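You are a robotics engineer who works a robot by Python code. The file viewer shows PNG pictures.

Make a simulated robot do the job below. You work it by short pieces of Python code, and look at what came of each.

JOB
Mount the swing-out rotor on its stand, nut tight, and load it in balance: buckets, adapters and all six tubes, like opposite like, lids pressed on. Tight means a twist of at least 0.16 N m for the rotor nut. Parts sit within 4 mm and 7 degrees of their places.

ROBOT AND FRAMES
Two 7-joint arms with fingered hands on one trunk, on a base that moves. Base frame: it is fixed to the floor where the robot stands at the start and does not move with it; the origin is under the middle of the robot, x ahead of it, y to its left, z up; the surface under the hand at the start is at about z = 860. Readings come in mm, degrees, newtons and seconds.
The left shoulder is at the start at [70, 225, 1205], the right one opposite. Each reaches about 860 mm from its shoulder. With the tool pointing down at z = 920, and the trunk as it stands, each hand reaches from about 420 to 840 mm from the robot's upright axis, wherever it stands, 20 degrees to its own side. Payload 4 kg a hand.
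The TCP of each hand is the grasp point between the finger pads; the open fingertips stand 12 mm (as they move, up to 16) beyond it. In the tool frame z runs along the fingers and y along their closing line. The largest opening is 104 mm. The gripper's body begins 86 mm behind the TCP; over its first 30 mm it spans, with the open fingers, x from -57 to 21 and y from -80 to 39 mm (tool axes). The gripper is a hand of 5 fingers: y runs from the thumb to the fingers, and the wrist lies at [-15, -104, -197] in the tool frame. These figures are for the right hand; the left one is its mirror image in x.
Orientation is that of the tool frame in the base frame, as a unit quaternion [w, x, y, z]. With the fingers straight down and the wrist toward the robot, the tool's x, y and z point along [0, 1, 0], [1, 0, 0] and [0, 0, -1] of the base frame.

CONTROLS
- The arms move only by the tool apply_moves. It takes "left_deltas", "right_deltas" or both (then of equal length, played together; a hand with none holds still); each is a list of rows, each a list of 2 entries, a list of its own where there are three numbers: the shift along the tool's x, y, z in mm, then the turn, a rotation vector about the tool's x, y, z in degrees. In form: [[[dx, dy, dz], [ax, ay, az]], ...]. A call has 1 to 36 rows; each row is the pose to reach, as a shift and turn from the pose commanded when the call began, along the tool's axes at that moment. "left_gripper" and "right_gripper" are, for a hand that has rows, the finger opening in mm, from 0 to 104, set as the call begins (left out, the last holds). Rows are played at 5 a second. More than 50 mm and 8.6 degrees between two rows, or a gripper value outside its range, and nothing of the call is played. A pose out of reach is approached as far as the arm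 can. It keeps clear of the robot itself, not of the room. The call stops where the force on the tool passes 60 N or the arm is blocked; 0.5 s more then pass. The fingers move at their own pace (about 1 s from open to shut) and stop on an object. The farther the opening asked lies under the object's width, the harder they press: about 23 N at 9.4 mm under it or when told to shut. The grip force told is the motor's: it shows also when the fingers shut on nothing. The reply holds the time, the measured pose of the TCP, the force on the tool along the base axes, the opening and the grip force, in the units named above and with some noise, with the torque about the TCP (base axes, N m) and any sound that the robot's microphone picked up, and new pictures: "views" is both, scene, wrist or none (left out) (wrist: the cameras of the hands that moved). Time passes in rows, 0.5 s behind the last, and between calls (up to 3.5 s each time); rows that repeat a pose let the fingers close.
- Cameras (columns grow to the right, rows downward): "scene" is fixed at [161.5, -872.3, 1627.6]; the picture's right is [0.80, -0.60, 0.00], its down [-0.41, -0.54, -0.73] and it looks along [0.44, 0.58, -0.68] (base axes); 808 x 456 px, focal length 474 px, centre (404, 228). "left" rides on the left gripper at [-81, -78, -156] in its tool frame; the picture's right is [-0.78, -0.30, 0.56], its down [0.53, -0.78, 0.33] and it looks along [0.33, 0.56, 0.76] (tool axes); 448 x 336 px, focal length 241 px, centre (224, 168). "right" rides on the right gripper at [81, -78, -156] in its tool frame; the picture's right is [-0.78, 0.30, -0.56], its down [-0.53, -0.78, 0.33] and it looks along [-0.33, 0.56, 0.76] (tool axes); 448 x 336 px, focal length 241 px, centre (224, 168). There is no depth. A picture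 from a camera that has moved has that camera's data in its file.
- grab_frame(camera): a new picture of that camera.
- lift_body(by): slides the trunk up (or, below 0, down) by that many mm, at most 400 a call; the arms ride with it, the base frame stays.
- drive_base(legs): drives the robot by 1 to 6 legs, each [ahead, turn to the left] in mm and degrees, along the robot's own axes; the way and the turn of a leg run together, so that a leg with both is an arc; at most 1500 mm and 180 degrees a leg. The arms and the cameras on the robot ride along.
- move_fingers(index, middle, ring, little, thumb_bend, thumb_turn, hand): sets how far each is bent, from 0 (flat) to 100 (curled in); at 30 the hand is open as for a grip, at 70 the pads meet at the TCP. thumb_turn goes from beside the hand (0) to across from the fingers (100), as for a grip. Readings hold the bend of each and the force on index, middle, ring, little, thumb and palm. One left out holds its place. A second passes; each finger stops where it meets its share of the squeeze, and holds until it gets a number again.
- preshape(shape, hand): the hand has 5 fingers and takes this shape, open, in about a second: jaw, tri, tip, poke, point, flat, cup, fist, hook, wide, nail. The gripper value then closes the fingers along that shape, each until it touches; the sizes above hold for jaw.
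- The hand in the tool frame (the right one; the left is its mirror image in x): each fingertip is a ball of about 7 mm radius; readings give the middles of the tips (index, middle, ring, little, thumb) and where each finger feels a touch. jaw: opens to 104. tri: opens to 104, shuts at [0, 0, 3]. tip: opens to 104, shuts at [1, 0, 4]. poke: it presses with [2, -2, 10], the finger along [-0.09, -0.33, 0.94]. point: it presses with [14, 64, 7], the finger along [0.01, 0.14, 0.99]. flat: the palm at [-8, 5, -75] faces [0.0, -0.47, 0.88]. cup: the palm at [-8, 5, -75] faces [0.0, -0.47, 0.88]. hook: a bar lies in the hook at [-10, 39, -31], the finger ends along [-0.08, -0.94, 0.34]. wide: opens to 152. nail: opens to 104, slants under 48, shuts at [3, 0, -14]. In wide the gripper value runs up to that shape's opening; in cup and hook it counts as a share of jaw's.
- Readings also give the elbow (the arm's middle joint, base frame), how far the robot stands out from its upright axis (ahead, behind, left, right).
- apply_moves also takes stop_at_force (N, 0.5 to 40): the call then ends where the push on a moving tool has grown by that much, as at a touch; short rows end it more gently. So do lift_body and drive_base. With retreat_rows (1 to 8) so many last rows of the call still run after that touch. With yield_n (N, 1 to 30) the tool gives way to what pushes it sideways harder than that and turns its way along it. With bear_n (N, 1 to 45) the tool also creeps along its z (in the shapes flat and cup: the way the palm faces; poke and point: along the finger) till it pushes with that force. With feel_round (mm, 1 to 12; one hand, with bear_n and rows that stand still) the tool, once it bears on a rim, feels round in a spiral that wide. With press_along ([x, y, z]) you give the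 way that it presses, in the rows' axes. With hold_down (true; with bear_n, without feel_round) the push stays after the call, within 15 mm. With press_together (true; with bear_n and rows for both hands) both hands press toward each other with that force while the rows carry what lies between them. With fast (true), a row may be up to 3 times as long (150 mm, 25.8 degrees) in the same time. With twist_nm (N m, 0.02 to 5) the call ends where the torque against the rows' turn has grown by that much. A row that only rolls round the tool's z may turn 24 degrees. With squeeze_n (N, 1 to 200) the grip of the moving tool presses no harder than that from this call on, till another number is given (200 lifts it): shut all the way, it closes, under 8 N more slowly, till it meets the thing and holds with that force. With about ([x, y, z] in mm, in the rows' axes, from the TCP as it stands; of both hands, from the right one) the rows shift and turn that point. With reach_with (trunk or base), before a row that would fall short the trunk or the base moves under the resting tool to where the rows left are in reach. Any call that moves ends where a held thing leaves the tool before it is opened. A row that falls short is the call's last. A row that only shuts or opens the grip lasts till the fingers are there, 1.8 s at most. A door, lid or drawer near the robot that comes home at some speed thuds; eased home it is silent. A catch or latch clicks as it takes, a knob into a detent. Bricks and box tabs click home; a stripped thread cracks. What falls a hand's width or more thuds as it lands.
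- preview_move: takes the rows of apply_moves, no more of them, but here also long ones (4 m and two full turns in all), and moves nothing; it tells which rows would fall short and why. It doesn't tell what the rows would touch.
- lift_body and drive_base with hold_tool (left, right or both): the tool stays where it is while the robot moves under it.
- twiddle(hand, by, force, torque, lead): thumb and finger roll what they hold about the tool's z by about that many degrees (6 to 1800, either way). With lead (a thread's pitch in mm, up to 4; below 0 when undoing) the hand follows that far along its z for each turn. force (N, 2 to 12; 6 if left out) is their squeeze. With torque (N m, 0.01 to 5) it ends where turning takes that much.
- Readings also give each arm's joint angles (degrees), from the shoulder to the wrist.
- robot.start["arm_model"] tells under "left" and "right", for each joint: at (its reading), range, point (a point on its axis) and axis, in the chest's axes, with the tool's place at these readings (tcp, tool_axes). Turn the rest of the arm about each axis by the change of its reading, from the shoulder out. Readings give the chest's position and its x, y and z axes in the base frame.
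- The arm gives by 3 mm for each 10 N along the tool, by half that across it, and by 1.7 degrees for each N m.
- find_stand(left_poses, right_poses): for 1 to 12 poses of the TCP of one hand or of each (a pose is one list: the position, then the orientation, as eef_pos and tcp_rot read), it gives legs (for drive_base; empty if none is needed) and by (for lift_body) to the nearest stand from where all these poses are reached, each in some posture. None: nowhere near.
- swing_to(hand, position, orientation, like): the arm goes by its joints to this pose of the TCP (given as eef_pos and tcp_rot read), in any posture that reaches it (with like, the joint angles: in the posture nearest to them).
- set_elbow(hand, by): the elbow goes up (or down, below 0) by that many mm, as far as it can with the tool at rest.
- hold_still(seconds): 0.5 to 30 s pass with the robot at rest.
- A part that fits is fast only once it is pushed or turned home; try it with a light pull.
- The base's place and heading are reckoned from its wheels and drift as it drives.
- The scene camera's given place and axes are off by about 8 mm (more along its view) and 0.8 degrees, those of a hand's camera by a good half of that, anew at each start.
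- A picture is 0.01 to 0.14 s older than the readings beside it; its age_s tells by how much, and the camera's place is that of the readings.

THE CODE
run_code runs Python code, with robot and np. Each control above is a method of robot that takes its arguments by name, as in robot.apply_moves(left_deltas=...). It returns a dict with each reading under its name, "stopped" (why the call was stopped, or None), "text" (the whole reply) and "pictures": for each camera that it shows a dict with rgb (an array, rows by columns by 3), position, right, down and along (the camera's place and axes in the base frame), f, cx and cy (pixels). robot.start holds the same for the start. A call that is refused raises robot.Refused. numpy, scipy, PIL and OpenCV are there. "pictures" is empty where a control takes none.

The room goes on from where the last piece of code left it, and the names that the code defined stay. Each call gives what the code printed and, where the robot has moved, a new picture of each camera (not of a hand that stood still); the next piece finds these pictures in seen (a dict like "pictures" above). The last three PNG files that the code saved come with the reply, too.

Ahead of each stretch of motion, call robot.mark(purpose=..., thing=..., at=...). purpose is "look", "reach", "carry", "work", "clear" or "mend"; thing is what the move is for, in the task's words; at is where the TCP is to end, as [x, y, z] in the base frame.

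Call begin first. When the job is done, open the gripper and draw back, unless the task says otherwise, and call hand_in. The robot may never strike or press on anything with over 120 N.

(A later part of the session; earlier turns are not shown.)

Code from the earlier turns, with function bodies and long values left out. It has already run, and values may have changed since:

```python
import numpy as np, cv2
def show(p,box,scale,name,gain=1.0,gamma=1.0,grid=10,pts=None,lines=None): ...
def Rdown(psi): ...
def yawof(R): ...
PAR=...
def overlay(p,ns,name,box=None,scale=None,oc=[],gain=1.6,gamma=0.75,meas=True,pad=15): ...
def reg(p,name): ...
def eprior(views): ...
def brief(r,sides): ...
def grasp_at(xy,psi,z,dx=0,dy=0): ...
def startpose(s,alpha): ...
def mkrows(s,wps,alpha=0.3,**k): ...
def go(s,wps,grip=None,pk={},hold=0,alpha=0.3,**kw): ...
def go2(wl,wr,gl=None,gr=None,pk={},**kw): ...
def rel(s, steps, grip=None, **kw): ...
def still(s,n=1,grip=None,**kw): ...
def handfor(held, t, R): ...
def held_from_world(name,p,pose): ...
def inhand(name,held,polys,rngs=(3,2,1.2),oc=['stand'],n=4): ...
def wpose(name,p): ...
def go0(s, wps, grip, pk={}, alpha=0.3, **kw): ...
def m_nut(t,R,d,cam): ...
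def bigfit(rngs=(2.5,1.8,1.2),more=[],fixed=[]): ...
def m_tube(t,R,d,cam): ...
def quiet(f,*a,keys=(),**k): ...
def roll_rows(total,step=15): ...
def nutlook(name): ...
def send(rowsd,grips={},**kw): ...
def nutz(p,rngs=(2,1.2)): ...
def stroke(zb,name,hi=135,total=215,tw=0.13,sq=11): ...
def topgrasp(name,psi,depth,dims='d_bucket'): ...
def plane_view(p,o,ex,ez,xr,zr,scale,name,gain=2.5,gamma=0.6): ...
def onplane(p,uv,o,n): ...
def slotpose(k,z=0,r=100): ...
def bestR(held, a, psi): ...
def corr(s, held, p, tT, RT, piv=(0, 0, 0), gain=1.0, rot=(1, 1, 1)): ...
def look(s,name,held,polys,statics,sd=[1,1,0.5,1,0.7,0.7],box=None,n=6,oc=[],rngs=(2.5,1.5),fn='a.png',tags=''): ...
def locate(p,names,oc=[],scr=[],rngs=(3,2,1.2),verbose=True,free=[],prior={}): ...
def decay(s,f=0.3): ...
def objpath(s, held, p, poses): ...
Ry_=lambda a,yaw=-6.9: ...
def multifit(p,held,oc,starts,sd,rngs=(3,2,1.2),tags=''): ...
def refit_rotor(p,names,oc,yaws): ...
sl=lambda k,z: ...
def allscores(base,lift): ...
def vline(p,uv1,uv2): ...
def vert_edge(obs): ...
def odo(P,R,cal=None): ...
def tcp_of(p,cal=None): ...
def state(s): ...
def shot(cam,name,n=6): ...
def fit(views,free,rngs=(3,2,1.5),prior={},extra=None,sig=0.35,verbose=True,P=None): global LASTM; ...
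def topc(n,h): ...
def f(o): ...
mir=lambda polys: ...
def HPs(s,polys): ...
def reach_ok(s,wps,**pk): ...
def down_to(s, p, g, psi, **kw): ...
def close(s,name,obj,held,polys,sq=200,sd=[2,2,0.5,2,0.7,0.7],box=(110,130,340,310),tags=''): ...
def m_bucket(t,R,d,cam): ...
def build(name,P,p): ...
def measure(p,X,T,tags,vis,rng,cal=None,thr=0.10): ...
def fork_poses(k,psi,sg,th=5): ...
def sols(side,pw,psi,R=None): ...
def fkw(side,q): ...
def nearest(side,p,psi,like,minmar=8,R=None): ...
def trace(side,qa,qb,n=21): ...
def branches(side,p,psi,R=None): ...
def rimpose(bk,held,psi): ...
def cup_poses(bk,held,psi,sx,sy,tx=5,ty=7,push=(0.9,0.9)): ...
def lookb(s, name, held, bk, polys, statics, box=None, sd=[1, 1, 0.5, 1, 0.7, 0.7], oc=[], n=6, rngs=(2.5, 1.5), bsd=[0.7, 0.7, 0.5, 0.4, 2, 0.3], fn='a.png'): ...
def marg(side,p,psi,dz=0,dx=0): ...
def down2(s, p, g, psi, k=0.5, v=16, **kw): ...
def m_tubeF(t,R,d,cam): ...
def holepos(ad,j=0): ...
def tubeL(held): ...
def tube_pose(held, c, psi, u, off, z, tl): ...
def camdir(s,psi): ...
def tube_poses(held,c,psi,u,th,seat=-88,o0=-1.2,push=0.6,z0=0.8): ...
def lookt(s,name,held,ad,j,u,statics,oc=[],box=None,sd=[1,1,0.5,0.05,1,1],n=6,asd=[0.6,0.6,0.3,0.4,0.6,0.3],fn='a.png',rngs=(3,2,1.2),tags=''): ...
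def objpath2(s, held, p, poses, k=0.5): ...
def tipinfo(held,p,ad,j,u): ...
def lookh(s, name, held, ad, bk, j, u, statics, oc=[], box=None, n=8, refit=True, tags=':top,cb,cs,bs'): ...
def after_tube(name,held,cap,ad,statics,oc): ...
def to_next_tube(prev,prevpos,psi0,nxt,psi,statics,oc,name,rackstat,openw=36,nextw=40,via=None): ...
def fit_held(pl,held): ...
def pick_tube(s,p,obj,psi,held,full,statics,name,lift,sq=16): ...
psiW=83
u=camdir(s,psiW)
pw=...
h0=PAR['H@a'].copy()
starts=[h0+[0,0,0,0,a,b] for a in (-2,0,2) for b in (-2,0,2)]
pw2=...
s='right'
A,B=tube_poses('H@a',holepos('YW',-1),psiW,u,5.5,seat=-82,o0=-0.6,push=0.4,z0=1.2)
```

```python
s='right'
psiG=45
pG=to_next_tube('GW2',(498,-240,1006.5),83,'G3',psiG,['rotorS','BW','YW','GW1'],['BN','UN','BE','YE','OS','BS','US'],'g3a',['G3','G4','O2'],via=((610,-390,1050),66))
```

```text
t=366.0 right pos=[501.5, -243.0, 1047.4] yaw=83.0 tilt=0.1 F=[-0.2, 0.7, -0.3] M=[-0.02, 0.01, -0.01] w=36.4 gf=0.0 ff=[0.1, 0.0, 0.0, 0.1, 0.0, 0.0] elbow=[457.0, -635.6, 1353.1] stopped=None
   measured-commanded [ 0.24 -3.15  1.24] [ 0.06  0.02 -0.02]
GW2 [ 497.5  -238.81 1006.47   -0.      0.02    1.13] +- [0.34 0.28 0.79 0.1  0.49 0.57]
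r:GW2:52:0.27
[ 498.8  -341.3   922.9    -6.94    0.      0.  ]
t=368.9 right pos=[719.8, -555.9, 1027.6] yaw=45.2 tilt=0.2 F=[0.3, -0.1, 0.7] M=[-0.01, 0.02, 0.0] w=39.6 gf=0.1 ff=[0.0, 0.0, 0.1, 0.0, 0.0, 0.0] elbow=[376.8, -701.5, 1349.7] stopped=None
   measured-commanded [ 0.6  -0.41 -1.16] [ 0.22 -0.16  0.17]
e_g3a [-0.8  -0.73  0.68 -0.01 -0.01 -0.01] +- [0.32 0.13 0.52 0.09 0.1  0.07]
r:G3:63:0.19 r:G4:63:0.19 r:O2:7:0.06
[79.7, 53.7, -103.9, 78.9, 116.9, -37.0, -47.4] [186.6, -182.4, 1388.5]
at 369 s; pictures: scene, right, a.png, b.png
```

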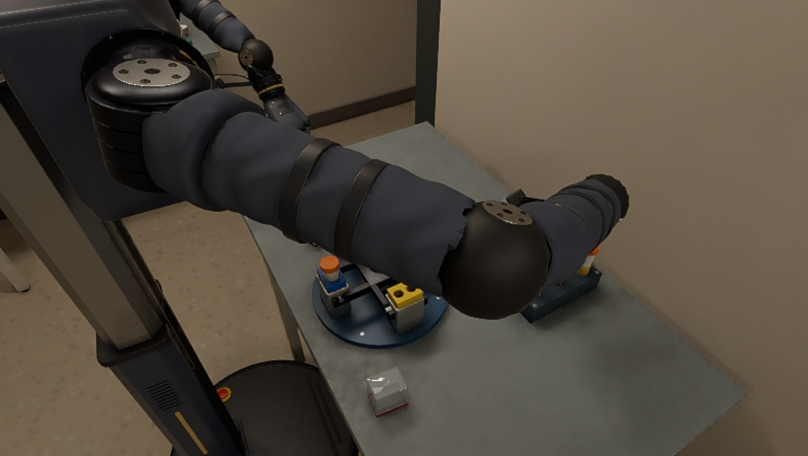

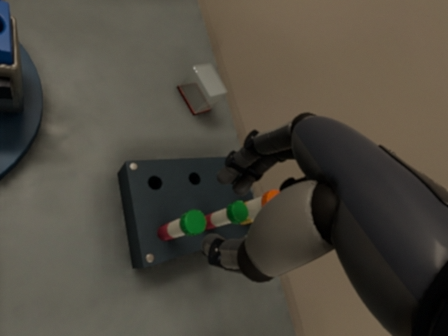

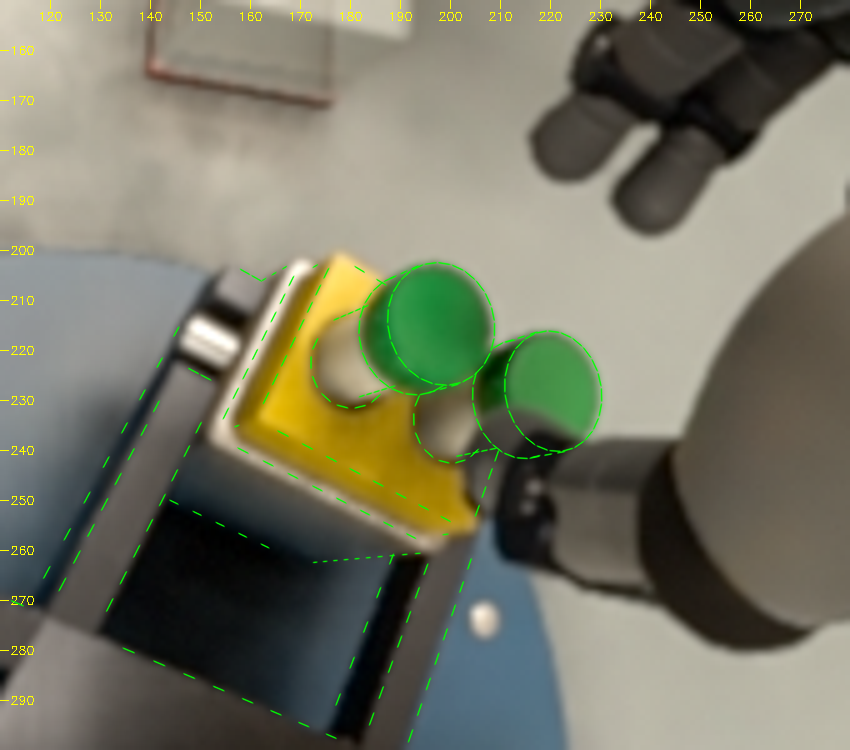

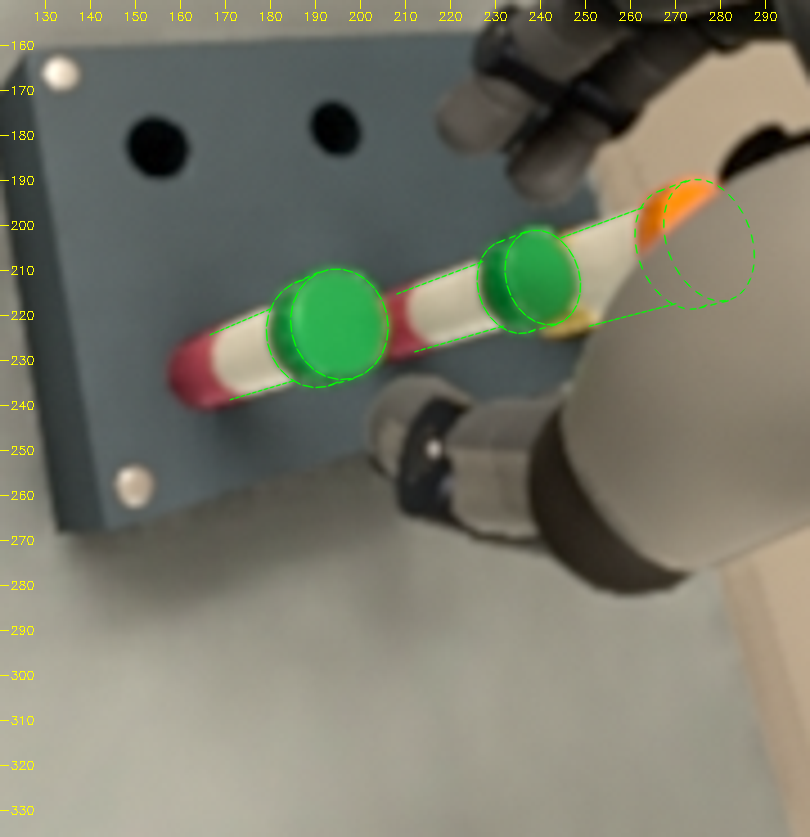

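```python
s='right'
hE=holepos('YE',1); print(hE)
pl=pick_tube(s,pG,'G3',psiG,'G@a','H@a',['G3','G4'],'g3',(lambda P:(P+[-14,8,122],Rdown(50)),hE+[0,0,35]),sq=18)
if pl is not None: fit_held(pl,'H@a')
```

```text
[ 498.1  -442.51  967.91]
t=371.6 right pos=[721.1, -556.2, 978.3] yaw=45.2 tilt=0.2 F=[-0.4, -0.3, -0.3] M=[0.0, -0.03, 0.02] w=39.6 gf=0.1 ff=[0.0, 0.1, 0.0, 0.0, 0.1, 0.0] elbow=[388.2, -691.9, 1321.3] stopped=None
   measured-commanded [ 0.82 -0.92 -0.91] [ 0.12 -0.19  0.11]
   off before closing [-0.67  0.54  0.52]
t=373.5 right pos=[720.9, -556.2, 978.3] yaw=45.2 tilt=0.2 F=[-0.8, -0.2, -0.2] M=[0.02, 0.04, 0.02] w=14.5 gf=14.4 ff=[7.2, 6.7, 0.1, 0.1, 13.0, 0.0] elbow=[388.2, -691.9, 1321.3] stopped=None
   measured-commanded [ 0.6  -0.95 -0.92] [ 0.13 -0.18  0.1 ]
[[6.3, 8.8, 4.2], [-6.5, 9.5, 4.2], None, None, [-1.1, -10.7, 2.8]]
[ -1.26   0.79   3.22 -45.1   -0.18   0.17]
t=375.4 right pos=[707.2, -547.9, 1100.3] yaw=50.2 tilt=0.3 F=[0.7, 0.0, -0.4] M=[0.01, 0.0, -0.02] w=12.0 gf=18.4 ff=[9.0, 9.0, 0.0, 0.0, 16.6, 0.0] elbow=[362.9, -712.7, 1378.0] stopped=None
   measured-commanded [ 1.51 -0.38 -0.35] [0.41 0.02 0.17]
[[7.0, 9.0, 4.0], [-5.9, 8.8, 4.4], None, None, [-0.2, -10.9, 2.8]]
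H@a [ -0.43   0.66   2.94 -45.1   -0.54   1.37] +- [0.26 0.24 0.47 0.05 0.07 0.12]
r:H@a:89:0.18
at 375 s; pictures: scene, right, a.png
```

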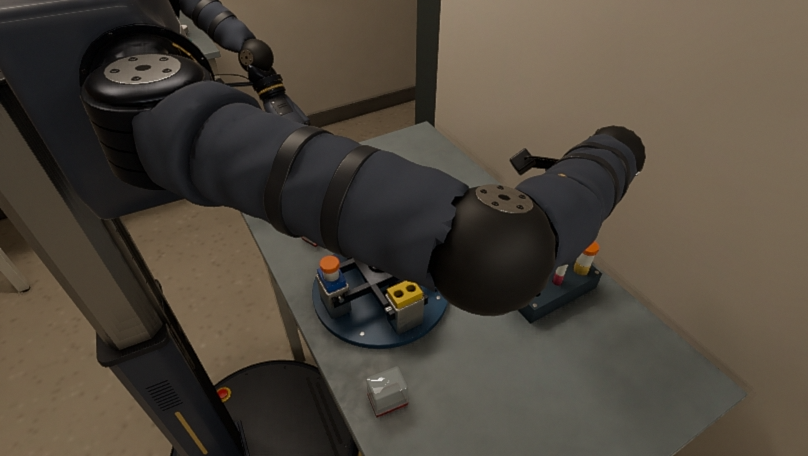

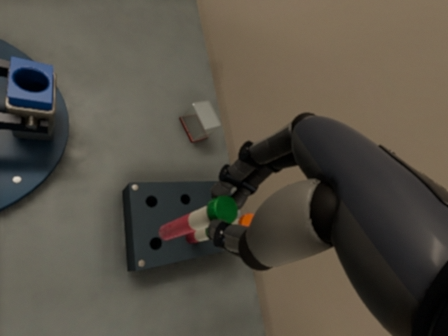

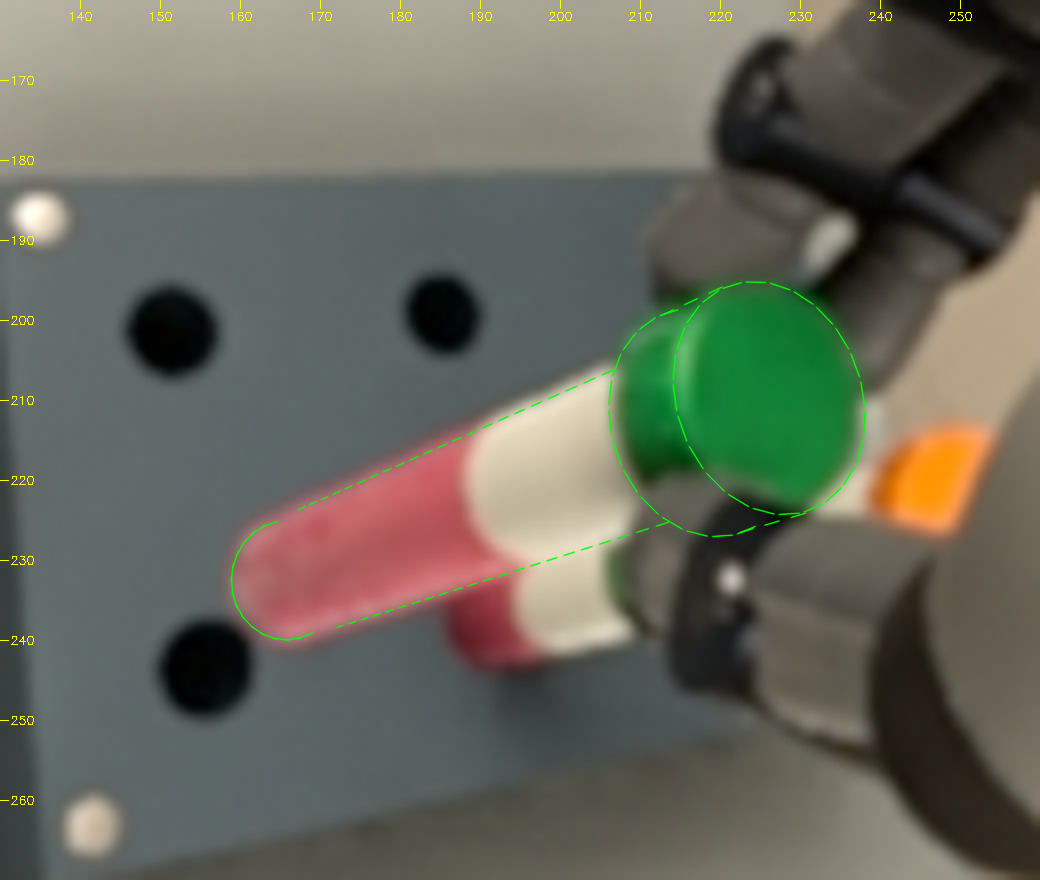

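```python
s='right'
psiE=83; u=camdir(s,psiE)
A,B=tube_poses('H@a',holepos('YE',1),psiE,u,6,seat=-82)
hv=handfor('H@a',A[0][0]+[0,0,5],A[0][1]); print(hv[0],yawof(hv[1]))
wps=[(hv[0]+[35,-18,10],hv[1]),hv]
if reach_ok(s,wps+[handfor('H@a',*B[-1])],w=8.4,v=48):
    go(s,wps,pk=dict(blend=30))
    pw=lookh(s,'g3e','H@a','YE','BE',1,u,['rotorS','BS','US','OS'],oc=['BN','UN','BW','YW','GW1','GW2'],box=(115,185,225,275),refit=False)
```

```text
[ 490.33 -448.5  1091.75] 83.27322243985996
t=377.4 right pos=[494.0, -449.4, 1091.9] yaw=83.0 tilt=7.5 F=[0.1, -0.2, 0.0] M=[0.0, 0.0, 0.0] w=12.1 gf=18.2 ff=[8.4, 6.8, 0.1, 0.0, 16.6, 0.0] elbow=[236.6, -748.5, 1373.6] stopped=None
   measured-commanded [ 1.62 -0.93  0.05] [ 0.24 -0.07 -0.21]
YE [ 485.96 -439.6   880.59   -6.52    0.67   -0.11] +- [0.28 0.33 0.19 0.24 0.22 0.17]
BE [ 484.67 -440.74  876.7    -6.55    0.2     0.87] +- [0.22 0.15 0.29 0.23 0.15 0.15]
r:YE:49:0.26 r:BE:34:0.06
   held moved [0. 0. 0. 0. 0. 0.] e [-0.    0.45  0.07  0.03 -0.03  0.08] rotor -6.91
   end from hole: along -2.04 across 1.14 up 10.93; lean along 6.2 across 0.0
at 377 s; pictures: scene, right, a.png
```

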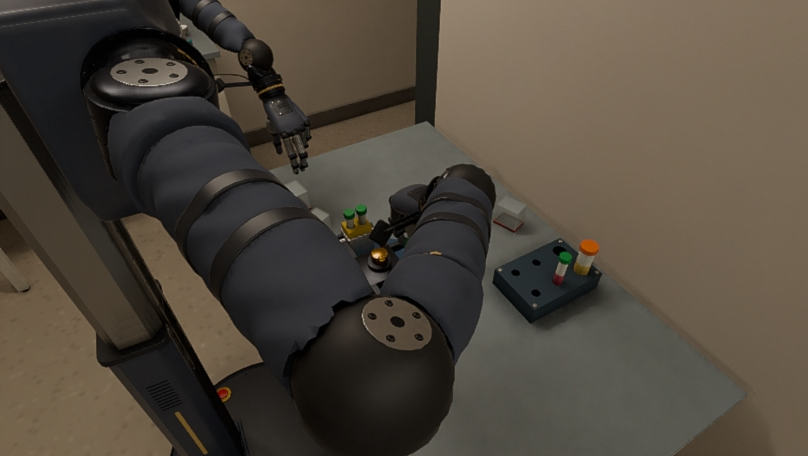

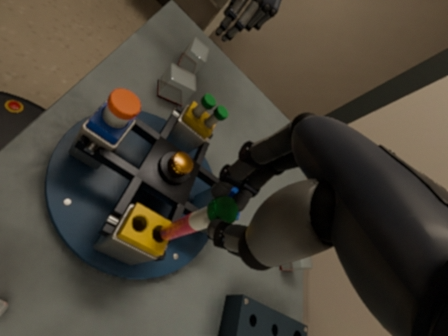

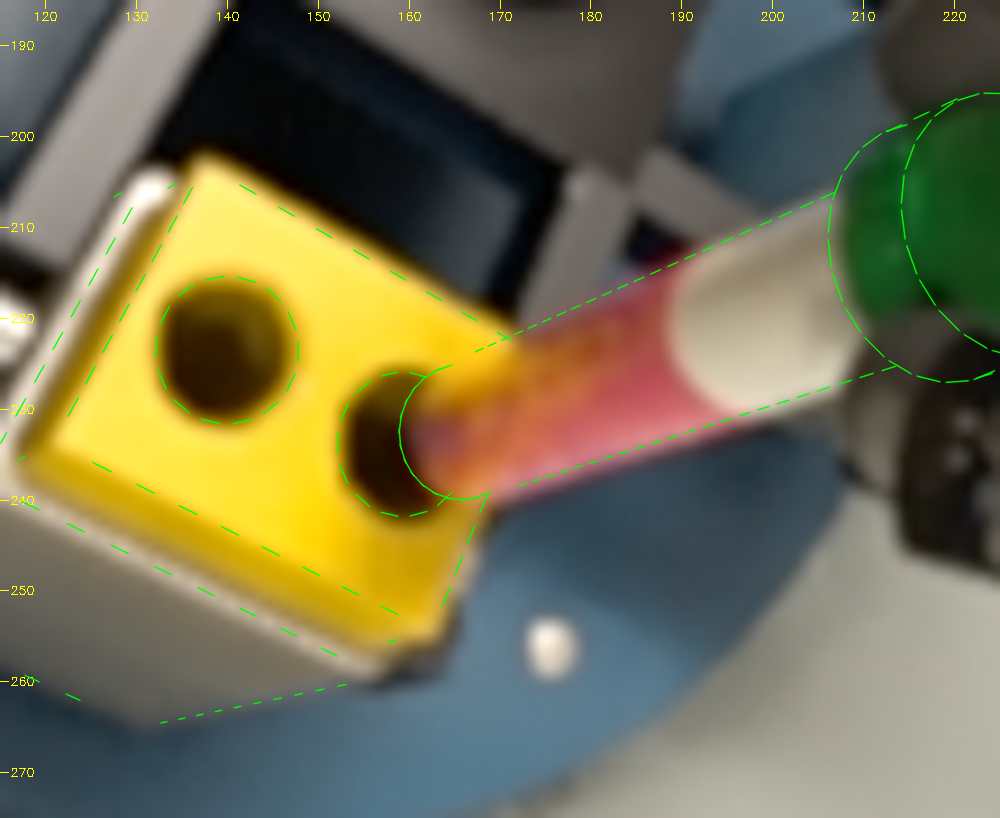

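```python
s='right'
h0=PAR['H@a'].copy()
fit([(pw,['H@a'],['YE'])],['H@a'],prior={'H@a':(None,np.array([0.5,0.5,0.2,0.05,0.6,0.6]))},rngs=(2,1.5,1.2)); tipinfo('H@a',pw,'YE',1,u)
A,B=tube_poses('H@a',holepos('YE',1),psiE,u,6,seat=-82,z0=2.4,o0=-0.8)
go(s,objpath2(s,'H@a',pw,A),pk=dict(v=5,w=2,blend=2),alpha=0,stop_at_force=2.5)
pw2=lookh(s,'g3e2','H@a','YE','BE',1,u,['rotorS','BS','US','OS'],oc=['BN','UN','BW','YW','GW1','GW2'],box=(135,200,205,260),refit=False,n=10)
show(pw2,(135,200,205,260),14,'b.png',gain=1.3,gamma=0.85)
```

```text
H@a [ -0.1    0.6    2.99 -45.1   -1.08   0.69] +- [0.14 0.12 0.19 0.05 0.08 0.11]
r:H@a:82:0.16
   end from hole: along -3.69 across 2.02 up 11.18; lean along 6.8 across -0.5
t=378.5 right pos=[491.6, -449.4, 1082.0] yaw=83.5 tilt=6.5 F=[0.4, -1.1, 0.7] M=[-0.01, 0.0, -0.01] w=12.0 gf=17.7 ff=[8.5, 6.9, 0.1, 0.1, 16.5, 0.1] elbow=[242.9, -743.1, 1369.9] stopped=None
   measured-commanded [-0.64 -0.59 -0.46] [-0.03  0.01  0.11]
YE [ 485.91 -439.48  880.63   -6.33    0.74   -0.15] +- [0.28 0.33 0.19 0.25 0.22 0.17]
BE [ 484.57 -440.74  876.71   -6.66    0.24    0.91] +- [0.23 0.15 0.29 0.23 0.15 0.15]
r:YE:45:0.29 r:BE:34:0.04
   held moved [0. 0. 0. 0. 0. 0.] e [ 0.83 -0.35  0.69 -0.01 -0.01  0.03] rotor -6.94
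   end from hole: along 0.72 across 0.81 up 2.44; lean along 5.7 across -0.2
at 379 s; pictures: scene, right, a.png, b.png
```

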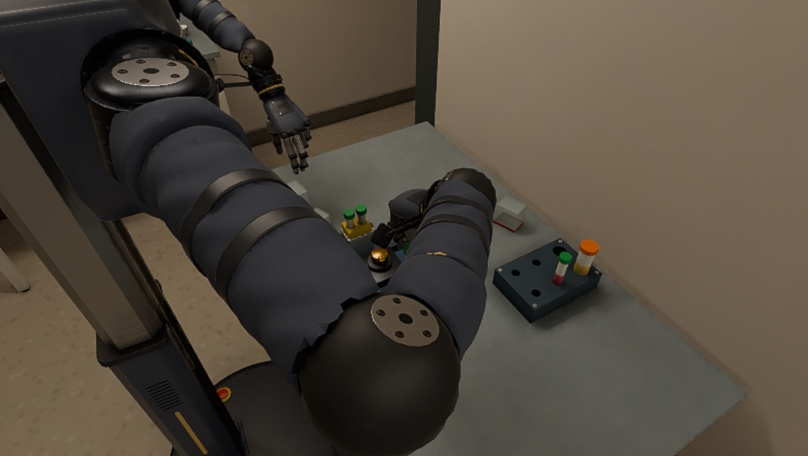

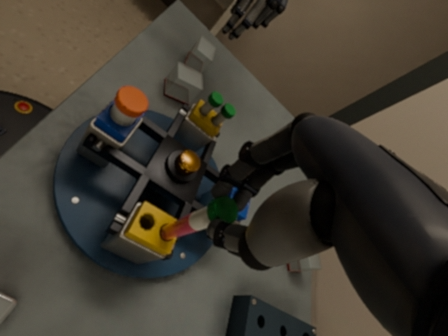

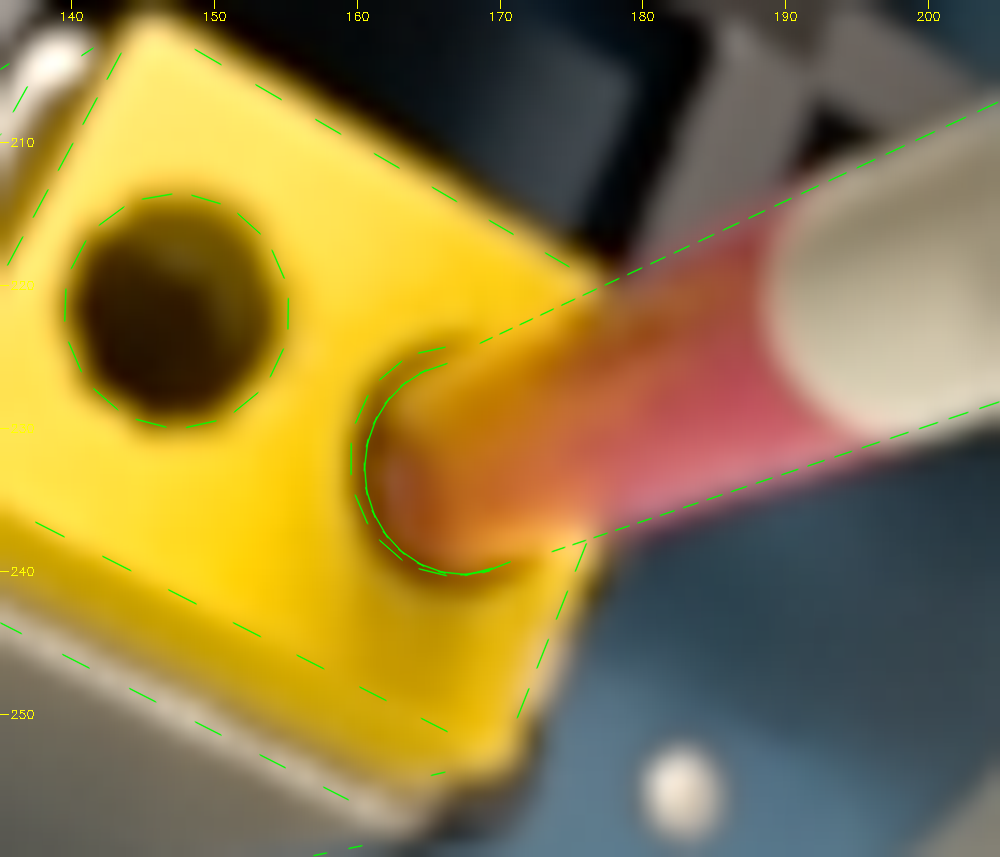

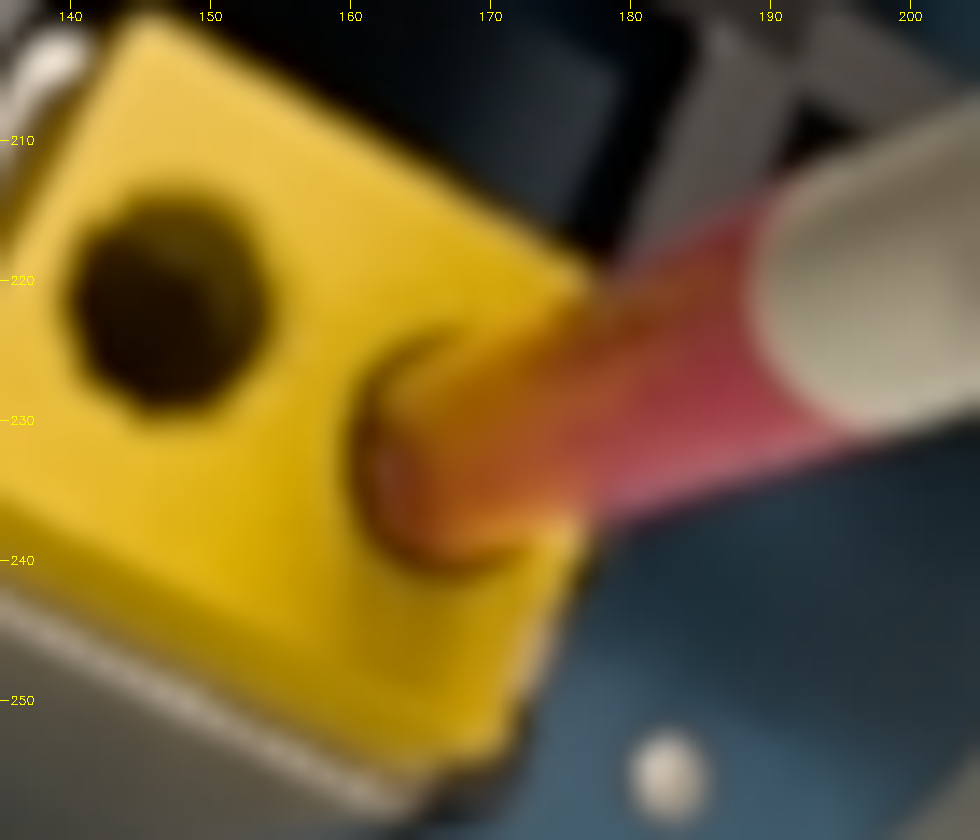

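```python
s='right'
v=np.cross([0,0,1.],u)
A,B=tube_poses('H@a',holepos('YE',1)+0.4*v,psiE,u,5.7,seat=-82,o0=-0.5,push=0.5,z0=1.2)
r=go(s,objpath(s,'H@a',pw2,A[1:]+B),pk=dict(v=4.5,w=1.5,blend=0.5),alpha=0,stop_at_force=2.5)
pw3=after_tube('g3e3','H@a','G@a','YE',['rotorS','BE','BS','US'],['BN','UN','BW','YW','OS','GW1','GW2'])
```

```text
t=383.6 right pos=[501.3, -441.8, 1001.8] yaw=83.0 tilt=1.5 F=[-0.2, -0.3, 0.5] M=[-0.01, -0.01, 0.0] w=12.0 gf=17.7 ff=[9.5, 8.6, 0.1, 0.0, 17.4, 0.0] elbow=[299.8, -732.3, 1345.9] stopped=stopped in row 23 (right hand): the force on the tool changed by as much as was asked; the commanded pose now lies on the row's line, as far along as the tool got
   > stopped in row 23 (right hand): the force on the tool changed by as much as was asked; the commanded pose now lies on the row's line, as far along as the tool got
G@a [ -0.69  -0.08   3.35 -45.1   -2.1    0.66] +- [0.32 0.31 0.59 0.05 0.75 0.73]
r:G@a:34:0.27
(array([ 498.13, -442.82, 1006.52]), array([37.93, -0.94, -0.34])) -6.906064654883924
at 384 s; pictures: scene, right, a.png
```

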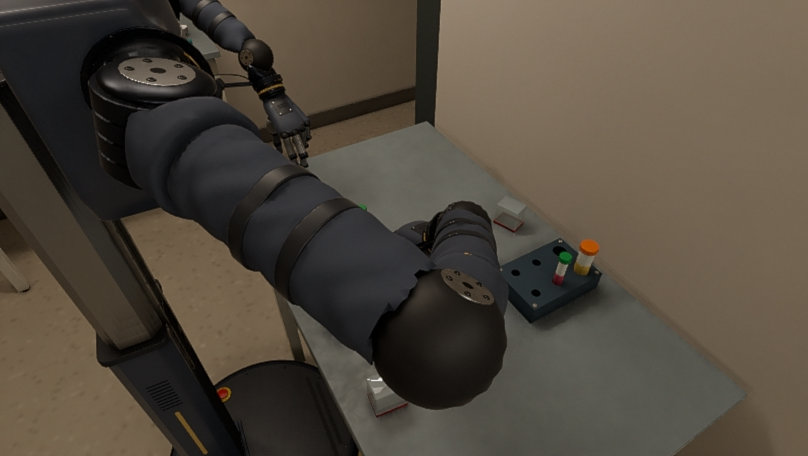

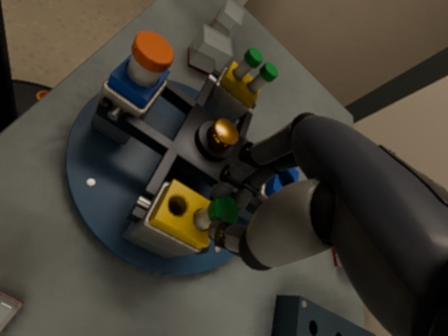

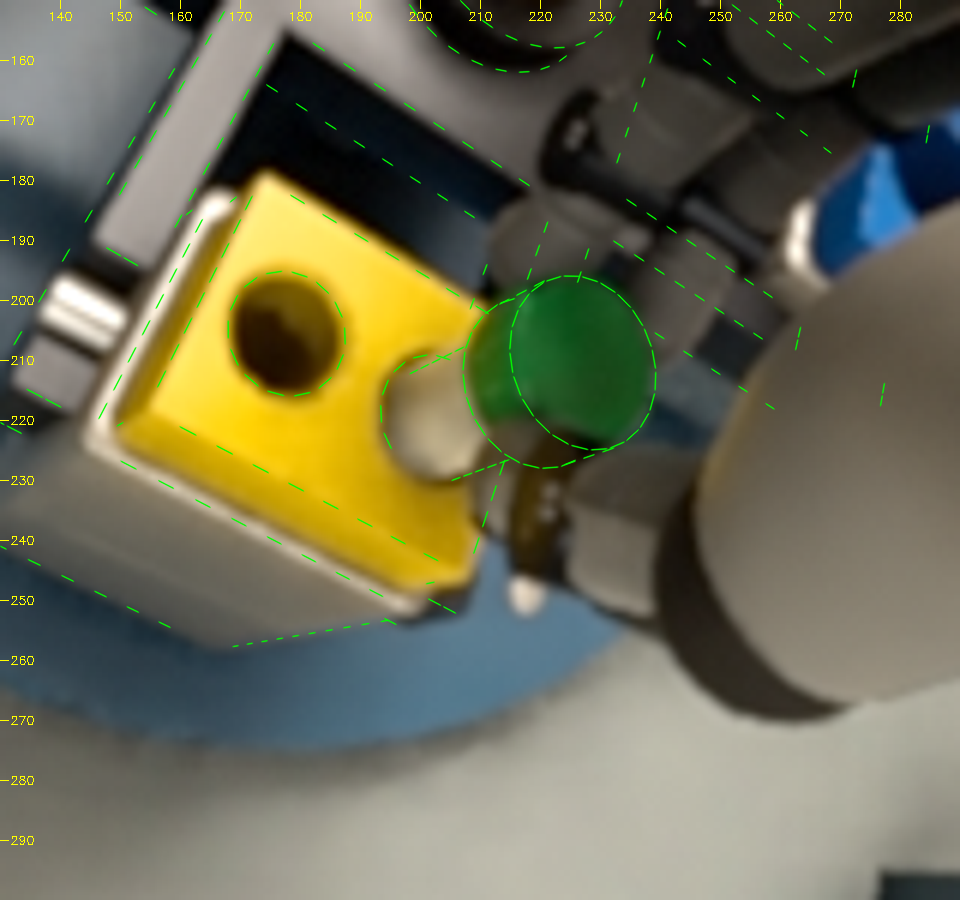

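```python
s='right'
psiG=42
pG=to_next_tube('GE1',(498.2,-442.5,1006.5),83,'G4',psiG,['rotorS','BE','YE','BS','US'],['BN','UN','BW','YW','OS','GW1','GW2'],'g4a',['G4','O2'],via=((640,-505,1046),62))
import shutil; shutil.copy('a.png','c.png')
hE=holepos('YE',-1); print(hE)
if pG is not None:
    pl=pick_tube(s,pG,'G4',psiG,'G@a','H@a',['G4','O2'],'g4',(lambda P:(P+[-16,8,130],Rdown(47)),hE+[0,0,35]),sq=18)
    if pl is not None: fit_held(pl,'H@a')
```

```text
t=385.9 right pos=[499.4, -441.6, 1043.9] yaw=83.0 tilt=0.5 F=[-0.2, -0.7, 0.6] M=[0.04, -0.02, -0.02] w=37.0 gf=0.0 ff=[0.0, 0.0, 0.0, 0.1, 0.0, 0.1] elbow=[285.5, -738.1, 1359.3] stopped=None
   measured-commanded [-1.62 -0.43  0.02] [ 0.03  0.36 -0.06]
GE1 [ 499.26 -441.92 1006.65   -0.      1.05    0.88] +- [0.36 0.28 0.79 0.1  0.5  0.64]
r:GE1:48:0.26
[ 498.8  -341.3   922.9    -6.97    0.      0.  ]
t=388.4 right pos=[775.5, -559.3, 1027.8] yaw=42.1 tilt=0.3 F=[-0.5, -0.4, -0.5] M=[-0.01, 0.0, -0.02] w=39.8 gf=0.0 ff=[0.0, 0.0, 0.1, 0.0, 0.0, 0.0] elbow=[421.2, -670.5, 1334.0] stopped=None
   measured-commanded [ 0.78  1.33 -1.98] [-0.01  0.25  0.  ]
e_g4a [-0.5  -0.58  0.84 -0.   -0.01  0.06] +- [0.32 0.13 0.55 0.09 0.1  0.08]
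r:G4:63:0.21 r:O2:48:0.07
[77.8, 44.5, -99.8, 63.6, 119.4, -41.2, -49.4] [186.1, -181.8, 1389.5]
[ 473.   -439.18  967.98]
t=391.1 right pos=[773.3, -562.1, 977.7] yaw=42.1 tilt=0.3 F=[-0.5, 0.3, -0.4] M=[-0.03, 0.0, 0.02] w=39.8 gf=0.0 ff=[0.0, 0.1, 0.1, 0.0, 0.1, 0.1] elbow=[422.6, -660.2, 1306.2] stopped=None
   measured-commanded [ 0.49 -0.05 -1.06] [0.01 0.14 0.01]
   off before closing [0.32 1.21 0.64]
t=393.0 right pos=[773.2, -561.7, 978.1] yaw=42.1 tilt=0.2 F=[0.0, 0.5, -0.8] M=[0.02, 0.04, -0.03] w=12.3 gf=12.5 ff=[7.7, 4.1, 0.0, 0.0, 11.6, 0.0] elbow=[422.6, -660.2, 1306.2] stopped=None
   measured-commanded [ 0.41  0.34 -0.7 ] [0.06 0.12 0.02]
[[7.1, 7.3, 3.7], [-7.0, 6.9, 4.0], None, None, [0.1, -12.5, 2.5]]
[ -1.06   0.16   2.75 -42.02  -0.14  -0.21]
t=395.0 right pos=[757.7, -554.2, 1106.6] yaw=46.8 tilt=0.2 F=[-0.6, 0.6, -0.1] M=[-0.02, 0.01, -0.03] w=11.7 gf=15.0 ff=[9.0, 5.3, 0.1, 0.0, 14.6, 0.0] elbow=[396.6, -690.7, 1370.7] stopped=None
   measured-commanded [ 0.35 -0.53 -2.4 ] [-0.03  0.02 -0.2 ]
[[7.9, 6.1, 3.5], [-5.5, 6.8, 4.4], None, None, [-0.3, -13.8, 3.4]]
H@a [ -2.38   0.19   2.66 -42.02   0.    -0.53] +- [0.25 0.24 0.46 0.05 0.07 0.12]
r:H@a:86:0.16
at 395 s; pictures: scene, right, b.png, c.png, a.png
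```

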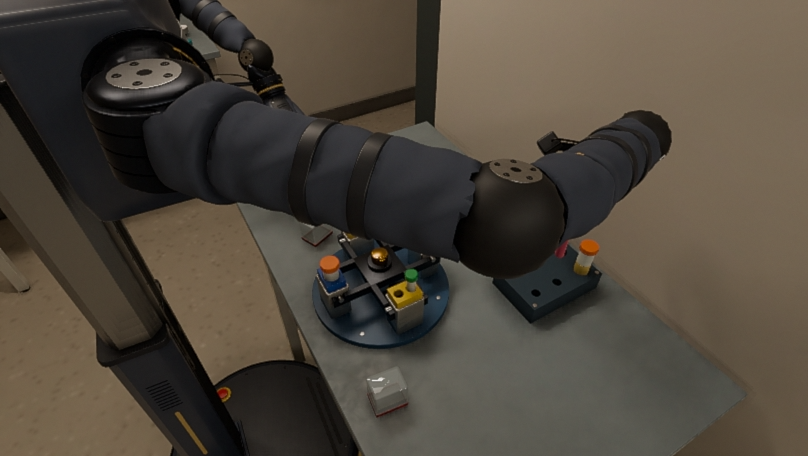

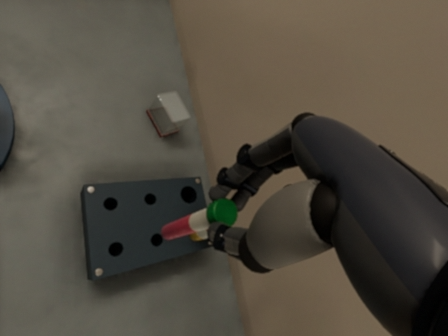

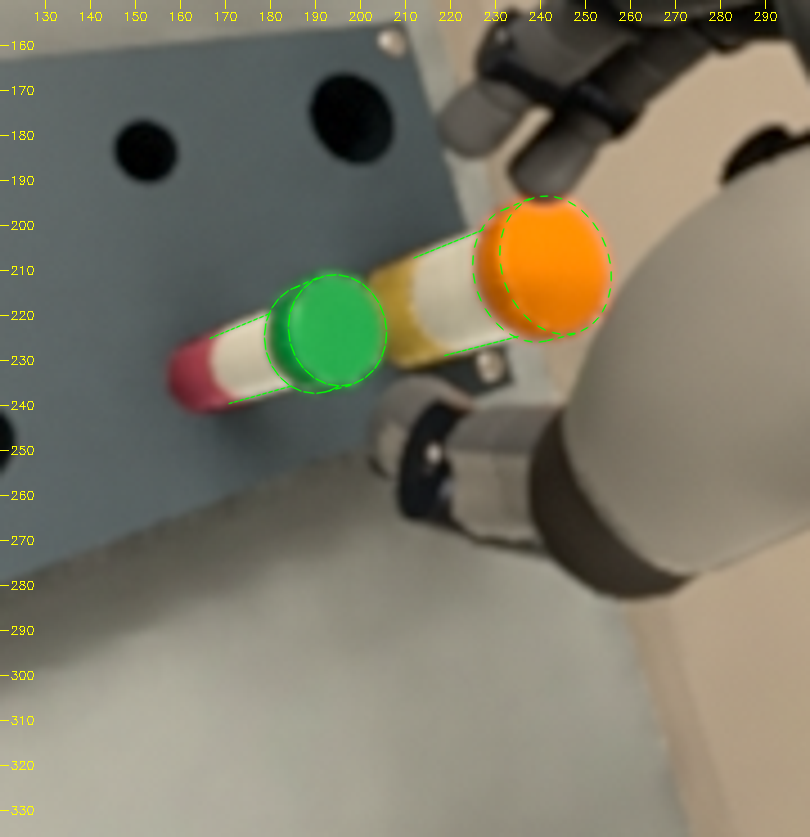

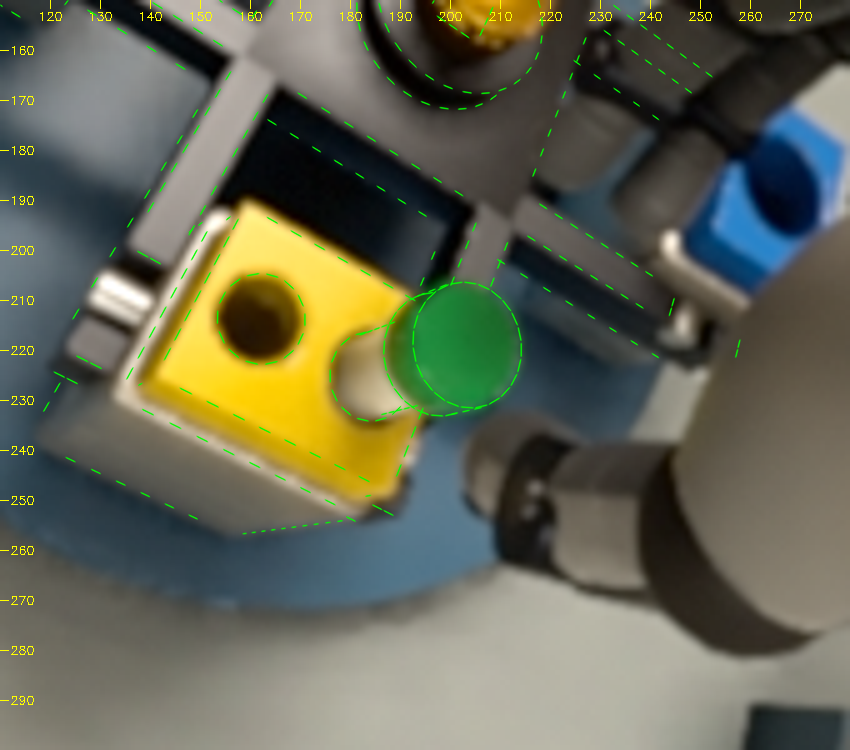

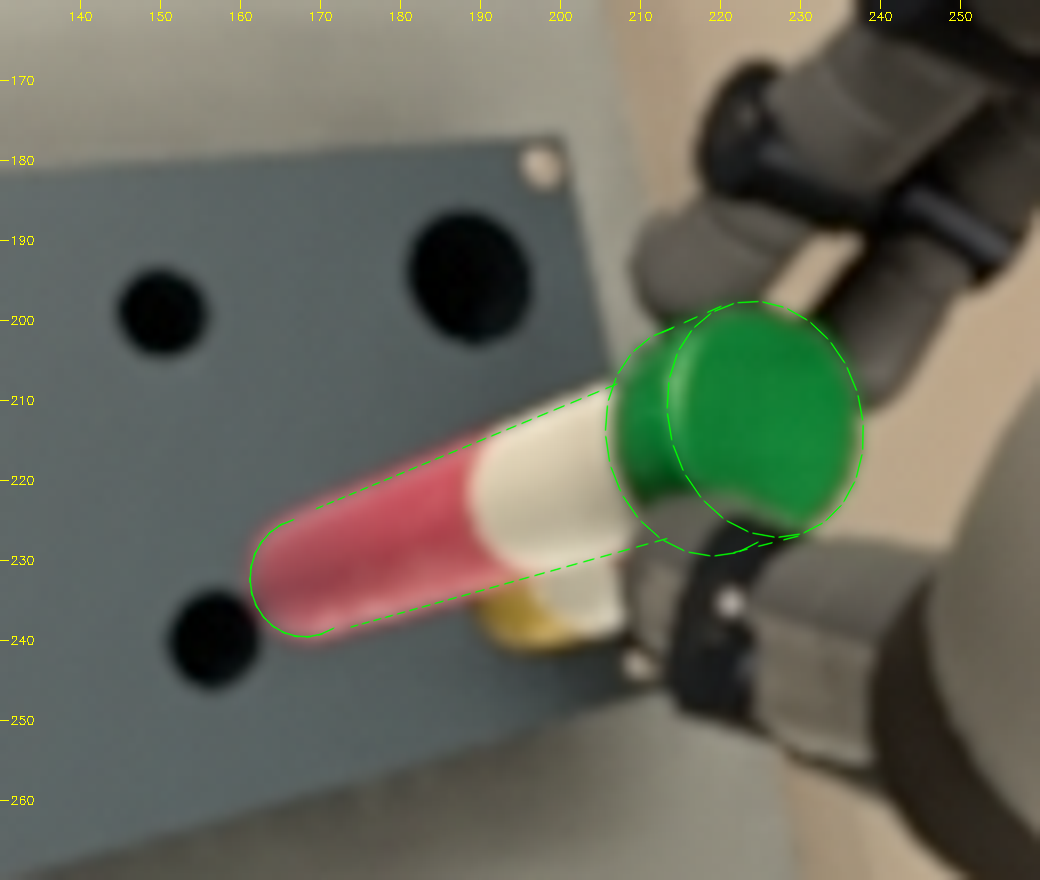

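```python
s='right'
psiE=83; u=camdir(s,psiE)
A,B=tube_poses('H@a',holepos('YE',-1),psiE,u,6,seat=-82)
hv=handfor('H@a',A[0][0]+[0,0,5],A[0][1]); print(hv[0],yawof(hv[1]))
wps=[(hv[0]+[6,-22,44],hv[1]),hv]
if reach_ok(s,wps+[handfor('H@a',*B[-1])],w=8.4,v=48):
    go(s,wps,pk=dict(blend=26))
    pw=lookh(s,'g4e','H@a','YE','BE',-1,u,['rotorS','BS','US','OS'],oc=['BN','UN','BW','YW','GW1','GW2','GE1'],box=(125,190,235,280),refit=False)
    h0=PAR['H@a'].copy()
    fit([(pw,['H@a'],['YE','GE1'])],['H@a'],prior={'H@a':(None,np.array([0.5,0.5,0.2,0.05,0.8,0.8]))},rngs=(2.5,2,1.5,1.2)); tipinfo('H@a',pw,'YE',-1,u)
    overlay(pw,['H@a','YE'],'b.png',box=(140,195,240,265),scale=10,oc=['GE1'])
```

```text
[ 464.92 -443.27 1092.17] 83.12880364652509
t=397.7 right pos=[466.6, -443.9, 1092.7] yaw=83.1 tilt=5.0 F=[-0.2, -0.7, -0.3] M=[0.0, 0.0, 0.01] w=11.7 gf=17.8 ff=[13.0, 8.0, 0.0, 0.1, 16.9, 0.1] elbow=[219.7, -746.7, 1377.5] stopped=None
   measured-commanded [-1.21 -1.17 -0.14] [-0.07  0.54 -0.14]
YE [ 486.   -439.48  880.66   -6.34    0.8    -0.13] +- [0.28 0.35 0.2  0.27 0.23 0.17]
BE [ 484.74 -440.67  876.7    -6.7     0.28    0.83] +- [0.19 0.16 0.29 0.23 0.16 0.14]
r:YE:32:0.35 r:BE:38:0.08
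   held moved [0. 0. 0. 0. 0. 0.] e [ 0.56  0.15  1.04  0.05 -0.02  0.02] rotor -6.94
   end from hole: along 1.06 across -0.32 up 12.51; lean along 5.6 across 0.3
H@a [ -2.71  -0.06   2.67 -42.02  -1.33  -1.18] +- [0.13 0.12 0.19 0.05 0.07 0.1 ]
r:H@a:85:0.17
   end from hole: along -0.41 across 2.70 up 12.69; lean along 6.3 across -1.0
at 398 s; pictures: scene, right, a.png, b.png
```

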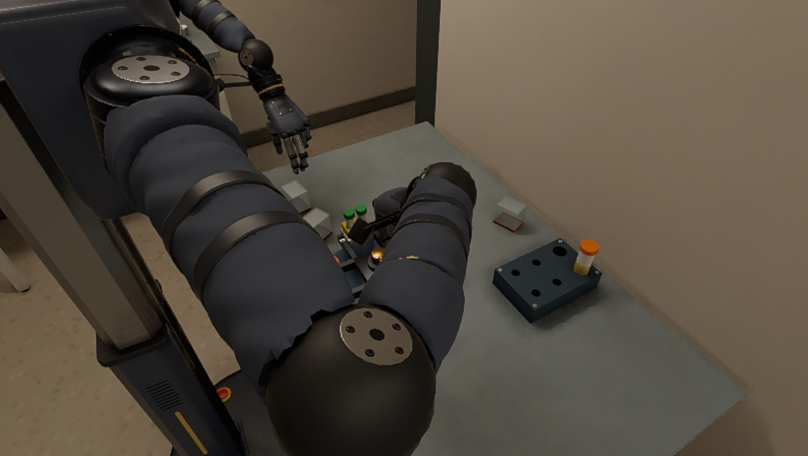

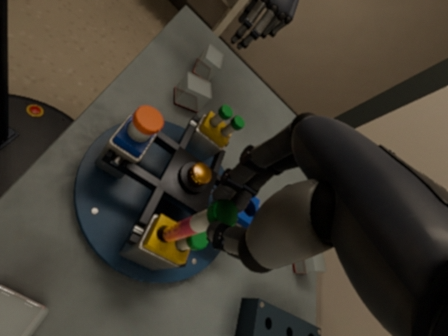

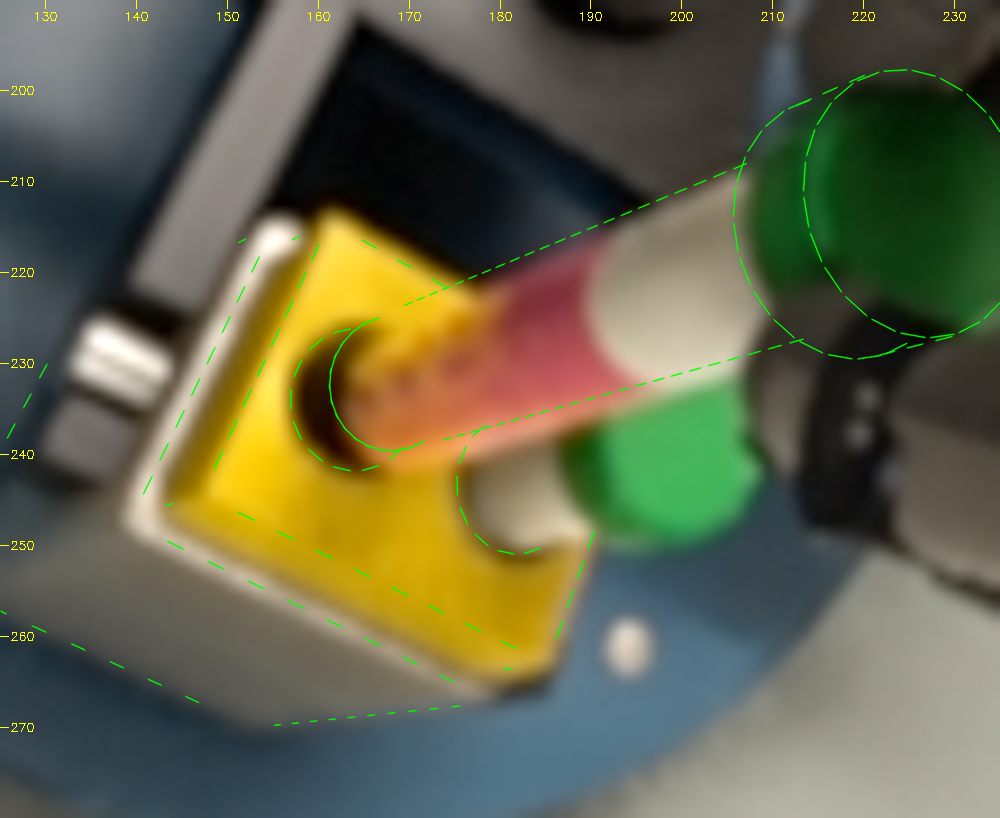

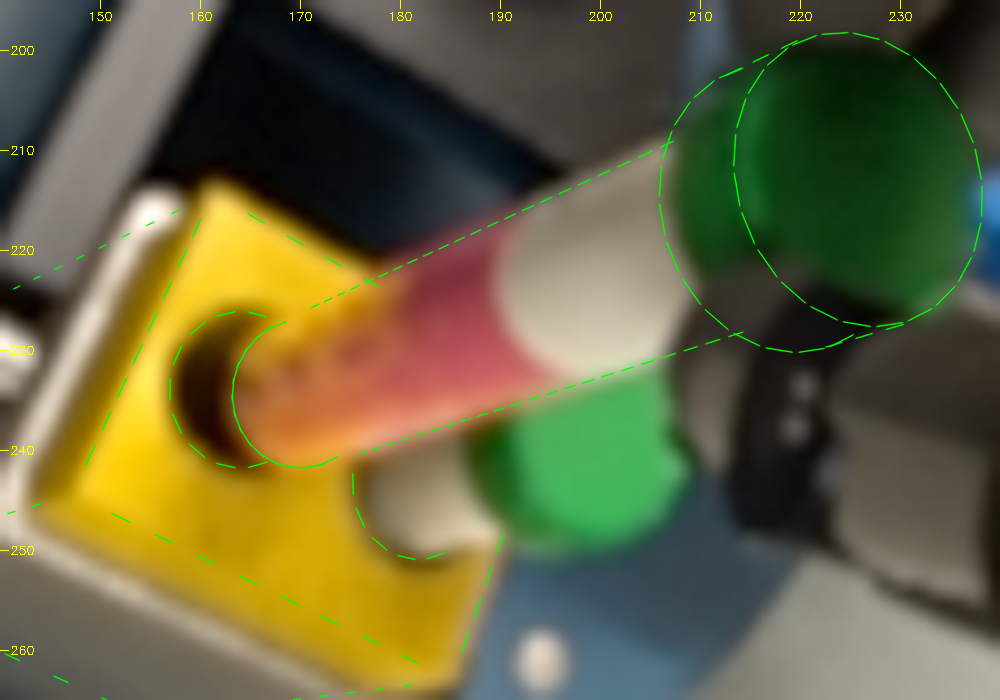

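```python
s='right'
v=np.cross([0,0,1.],u)
A,B=tube_poses('H@a',holepos('YE',-1)+0.4*v,psiE,u,6,seat=-82,z0=2.4,o0=-0.8)
go(s,objpath2(s,'H@a',pw,A),pk=dict(v=5,w=2,blend=2),alpha=0,stop_at_force=2.5)
pw2=lookh(s,'g4e2','H@a','YE','BE',-1,u,['rotorS','BS','US','OS'],oc=['BN','UN','BW','YW','GW1','GW2','GE1'],box=(140,200,210,260),refit=False,n=10)
show(pw2,(140,200,210,260),14,'b.png',gain=1.3,gamma=0.85)
```

```text
t=399.0 right pos=[466.9, -442.8, 1082.1] yaw=83.0 tilt=4.9 F=[1.2, 0.0, -0.2] M=[0.03, -0.01, 0.0] w=11.7 gf=17.6 ff=[12.6, 8.5, 0.0, 0.0, 17.2, 0.1] elbow=[228.3, -746.6, 1373.2] stopped=None
   measured-commanded [-0.42 -0.77 -0.83] [-0.01  0.5  -0.33]
YE [ 486.03 -440.02  880.66   -6.36    1.11   -0.13] +- [0.28 0.35 0.2  0.26 0.22 0.17]
BE [ 484.8  -440.6   876.67   -6.63    0.33    0.81] +- [0.18 0.16 0.29 0.23 0.16 0.13]
r:YE:33:0.31 r:BE:37:0.08
   held moved [0. 0. 0. 0. 0. 0.] e [ 0.18  0.9   1.5   0.06 -0.    0.05] rotor -6.95
   end from hole: along -1.71 across -1.04 up 2.11; lean along 6.0 across 0.0
at 399 s; pictures: scene, right, a.png, b.png
```

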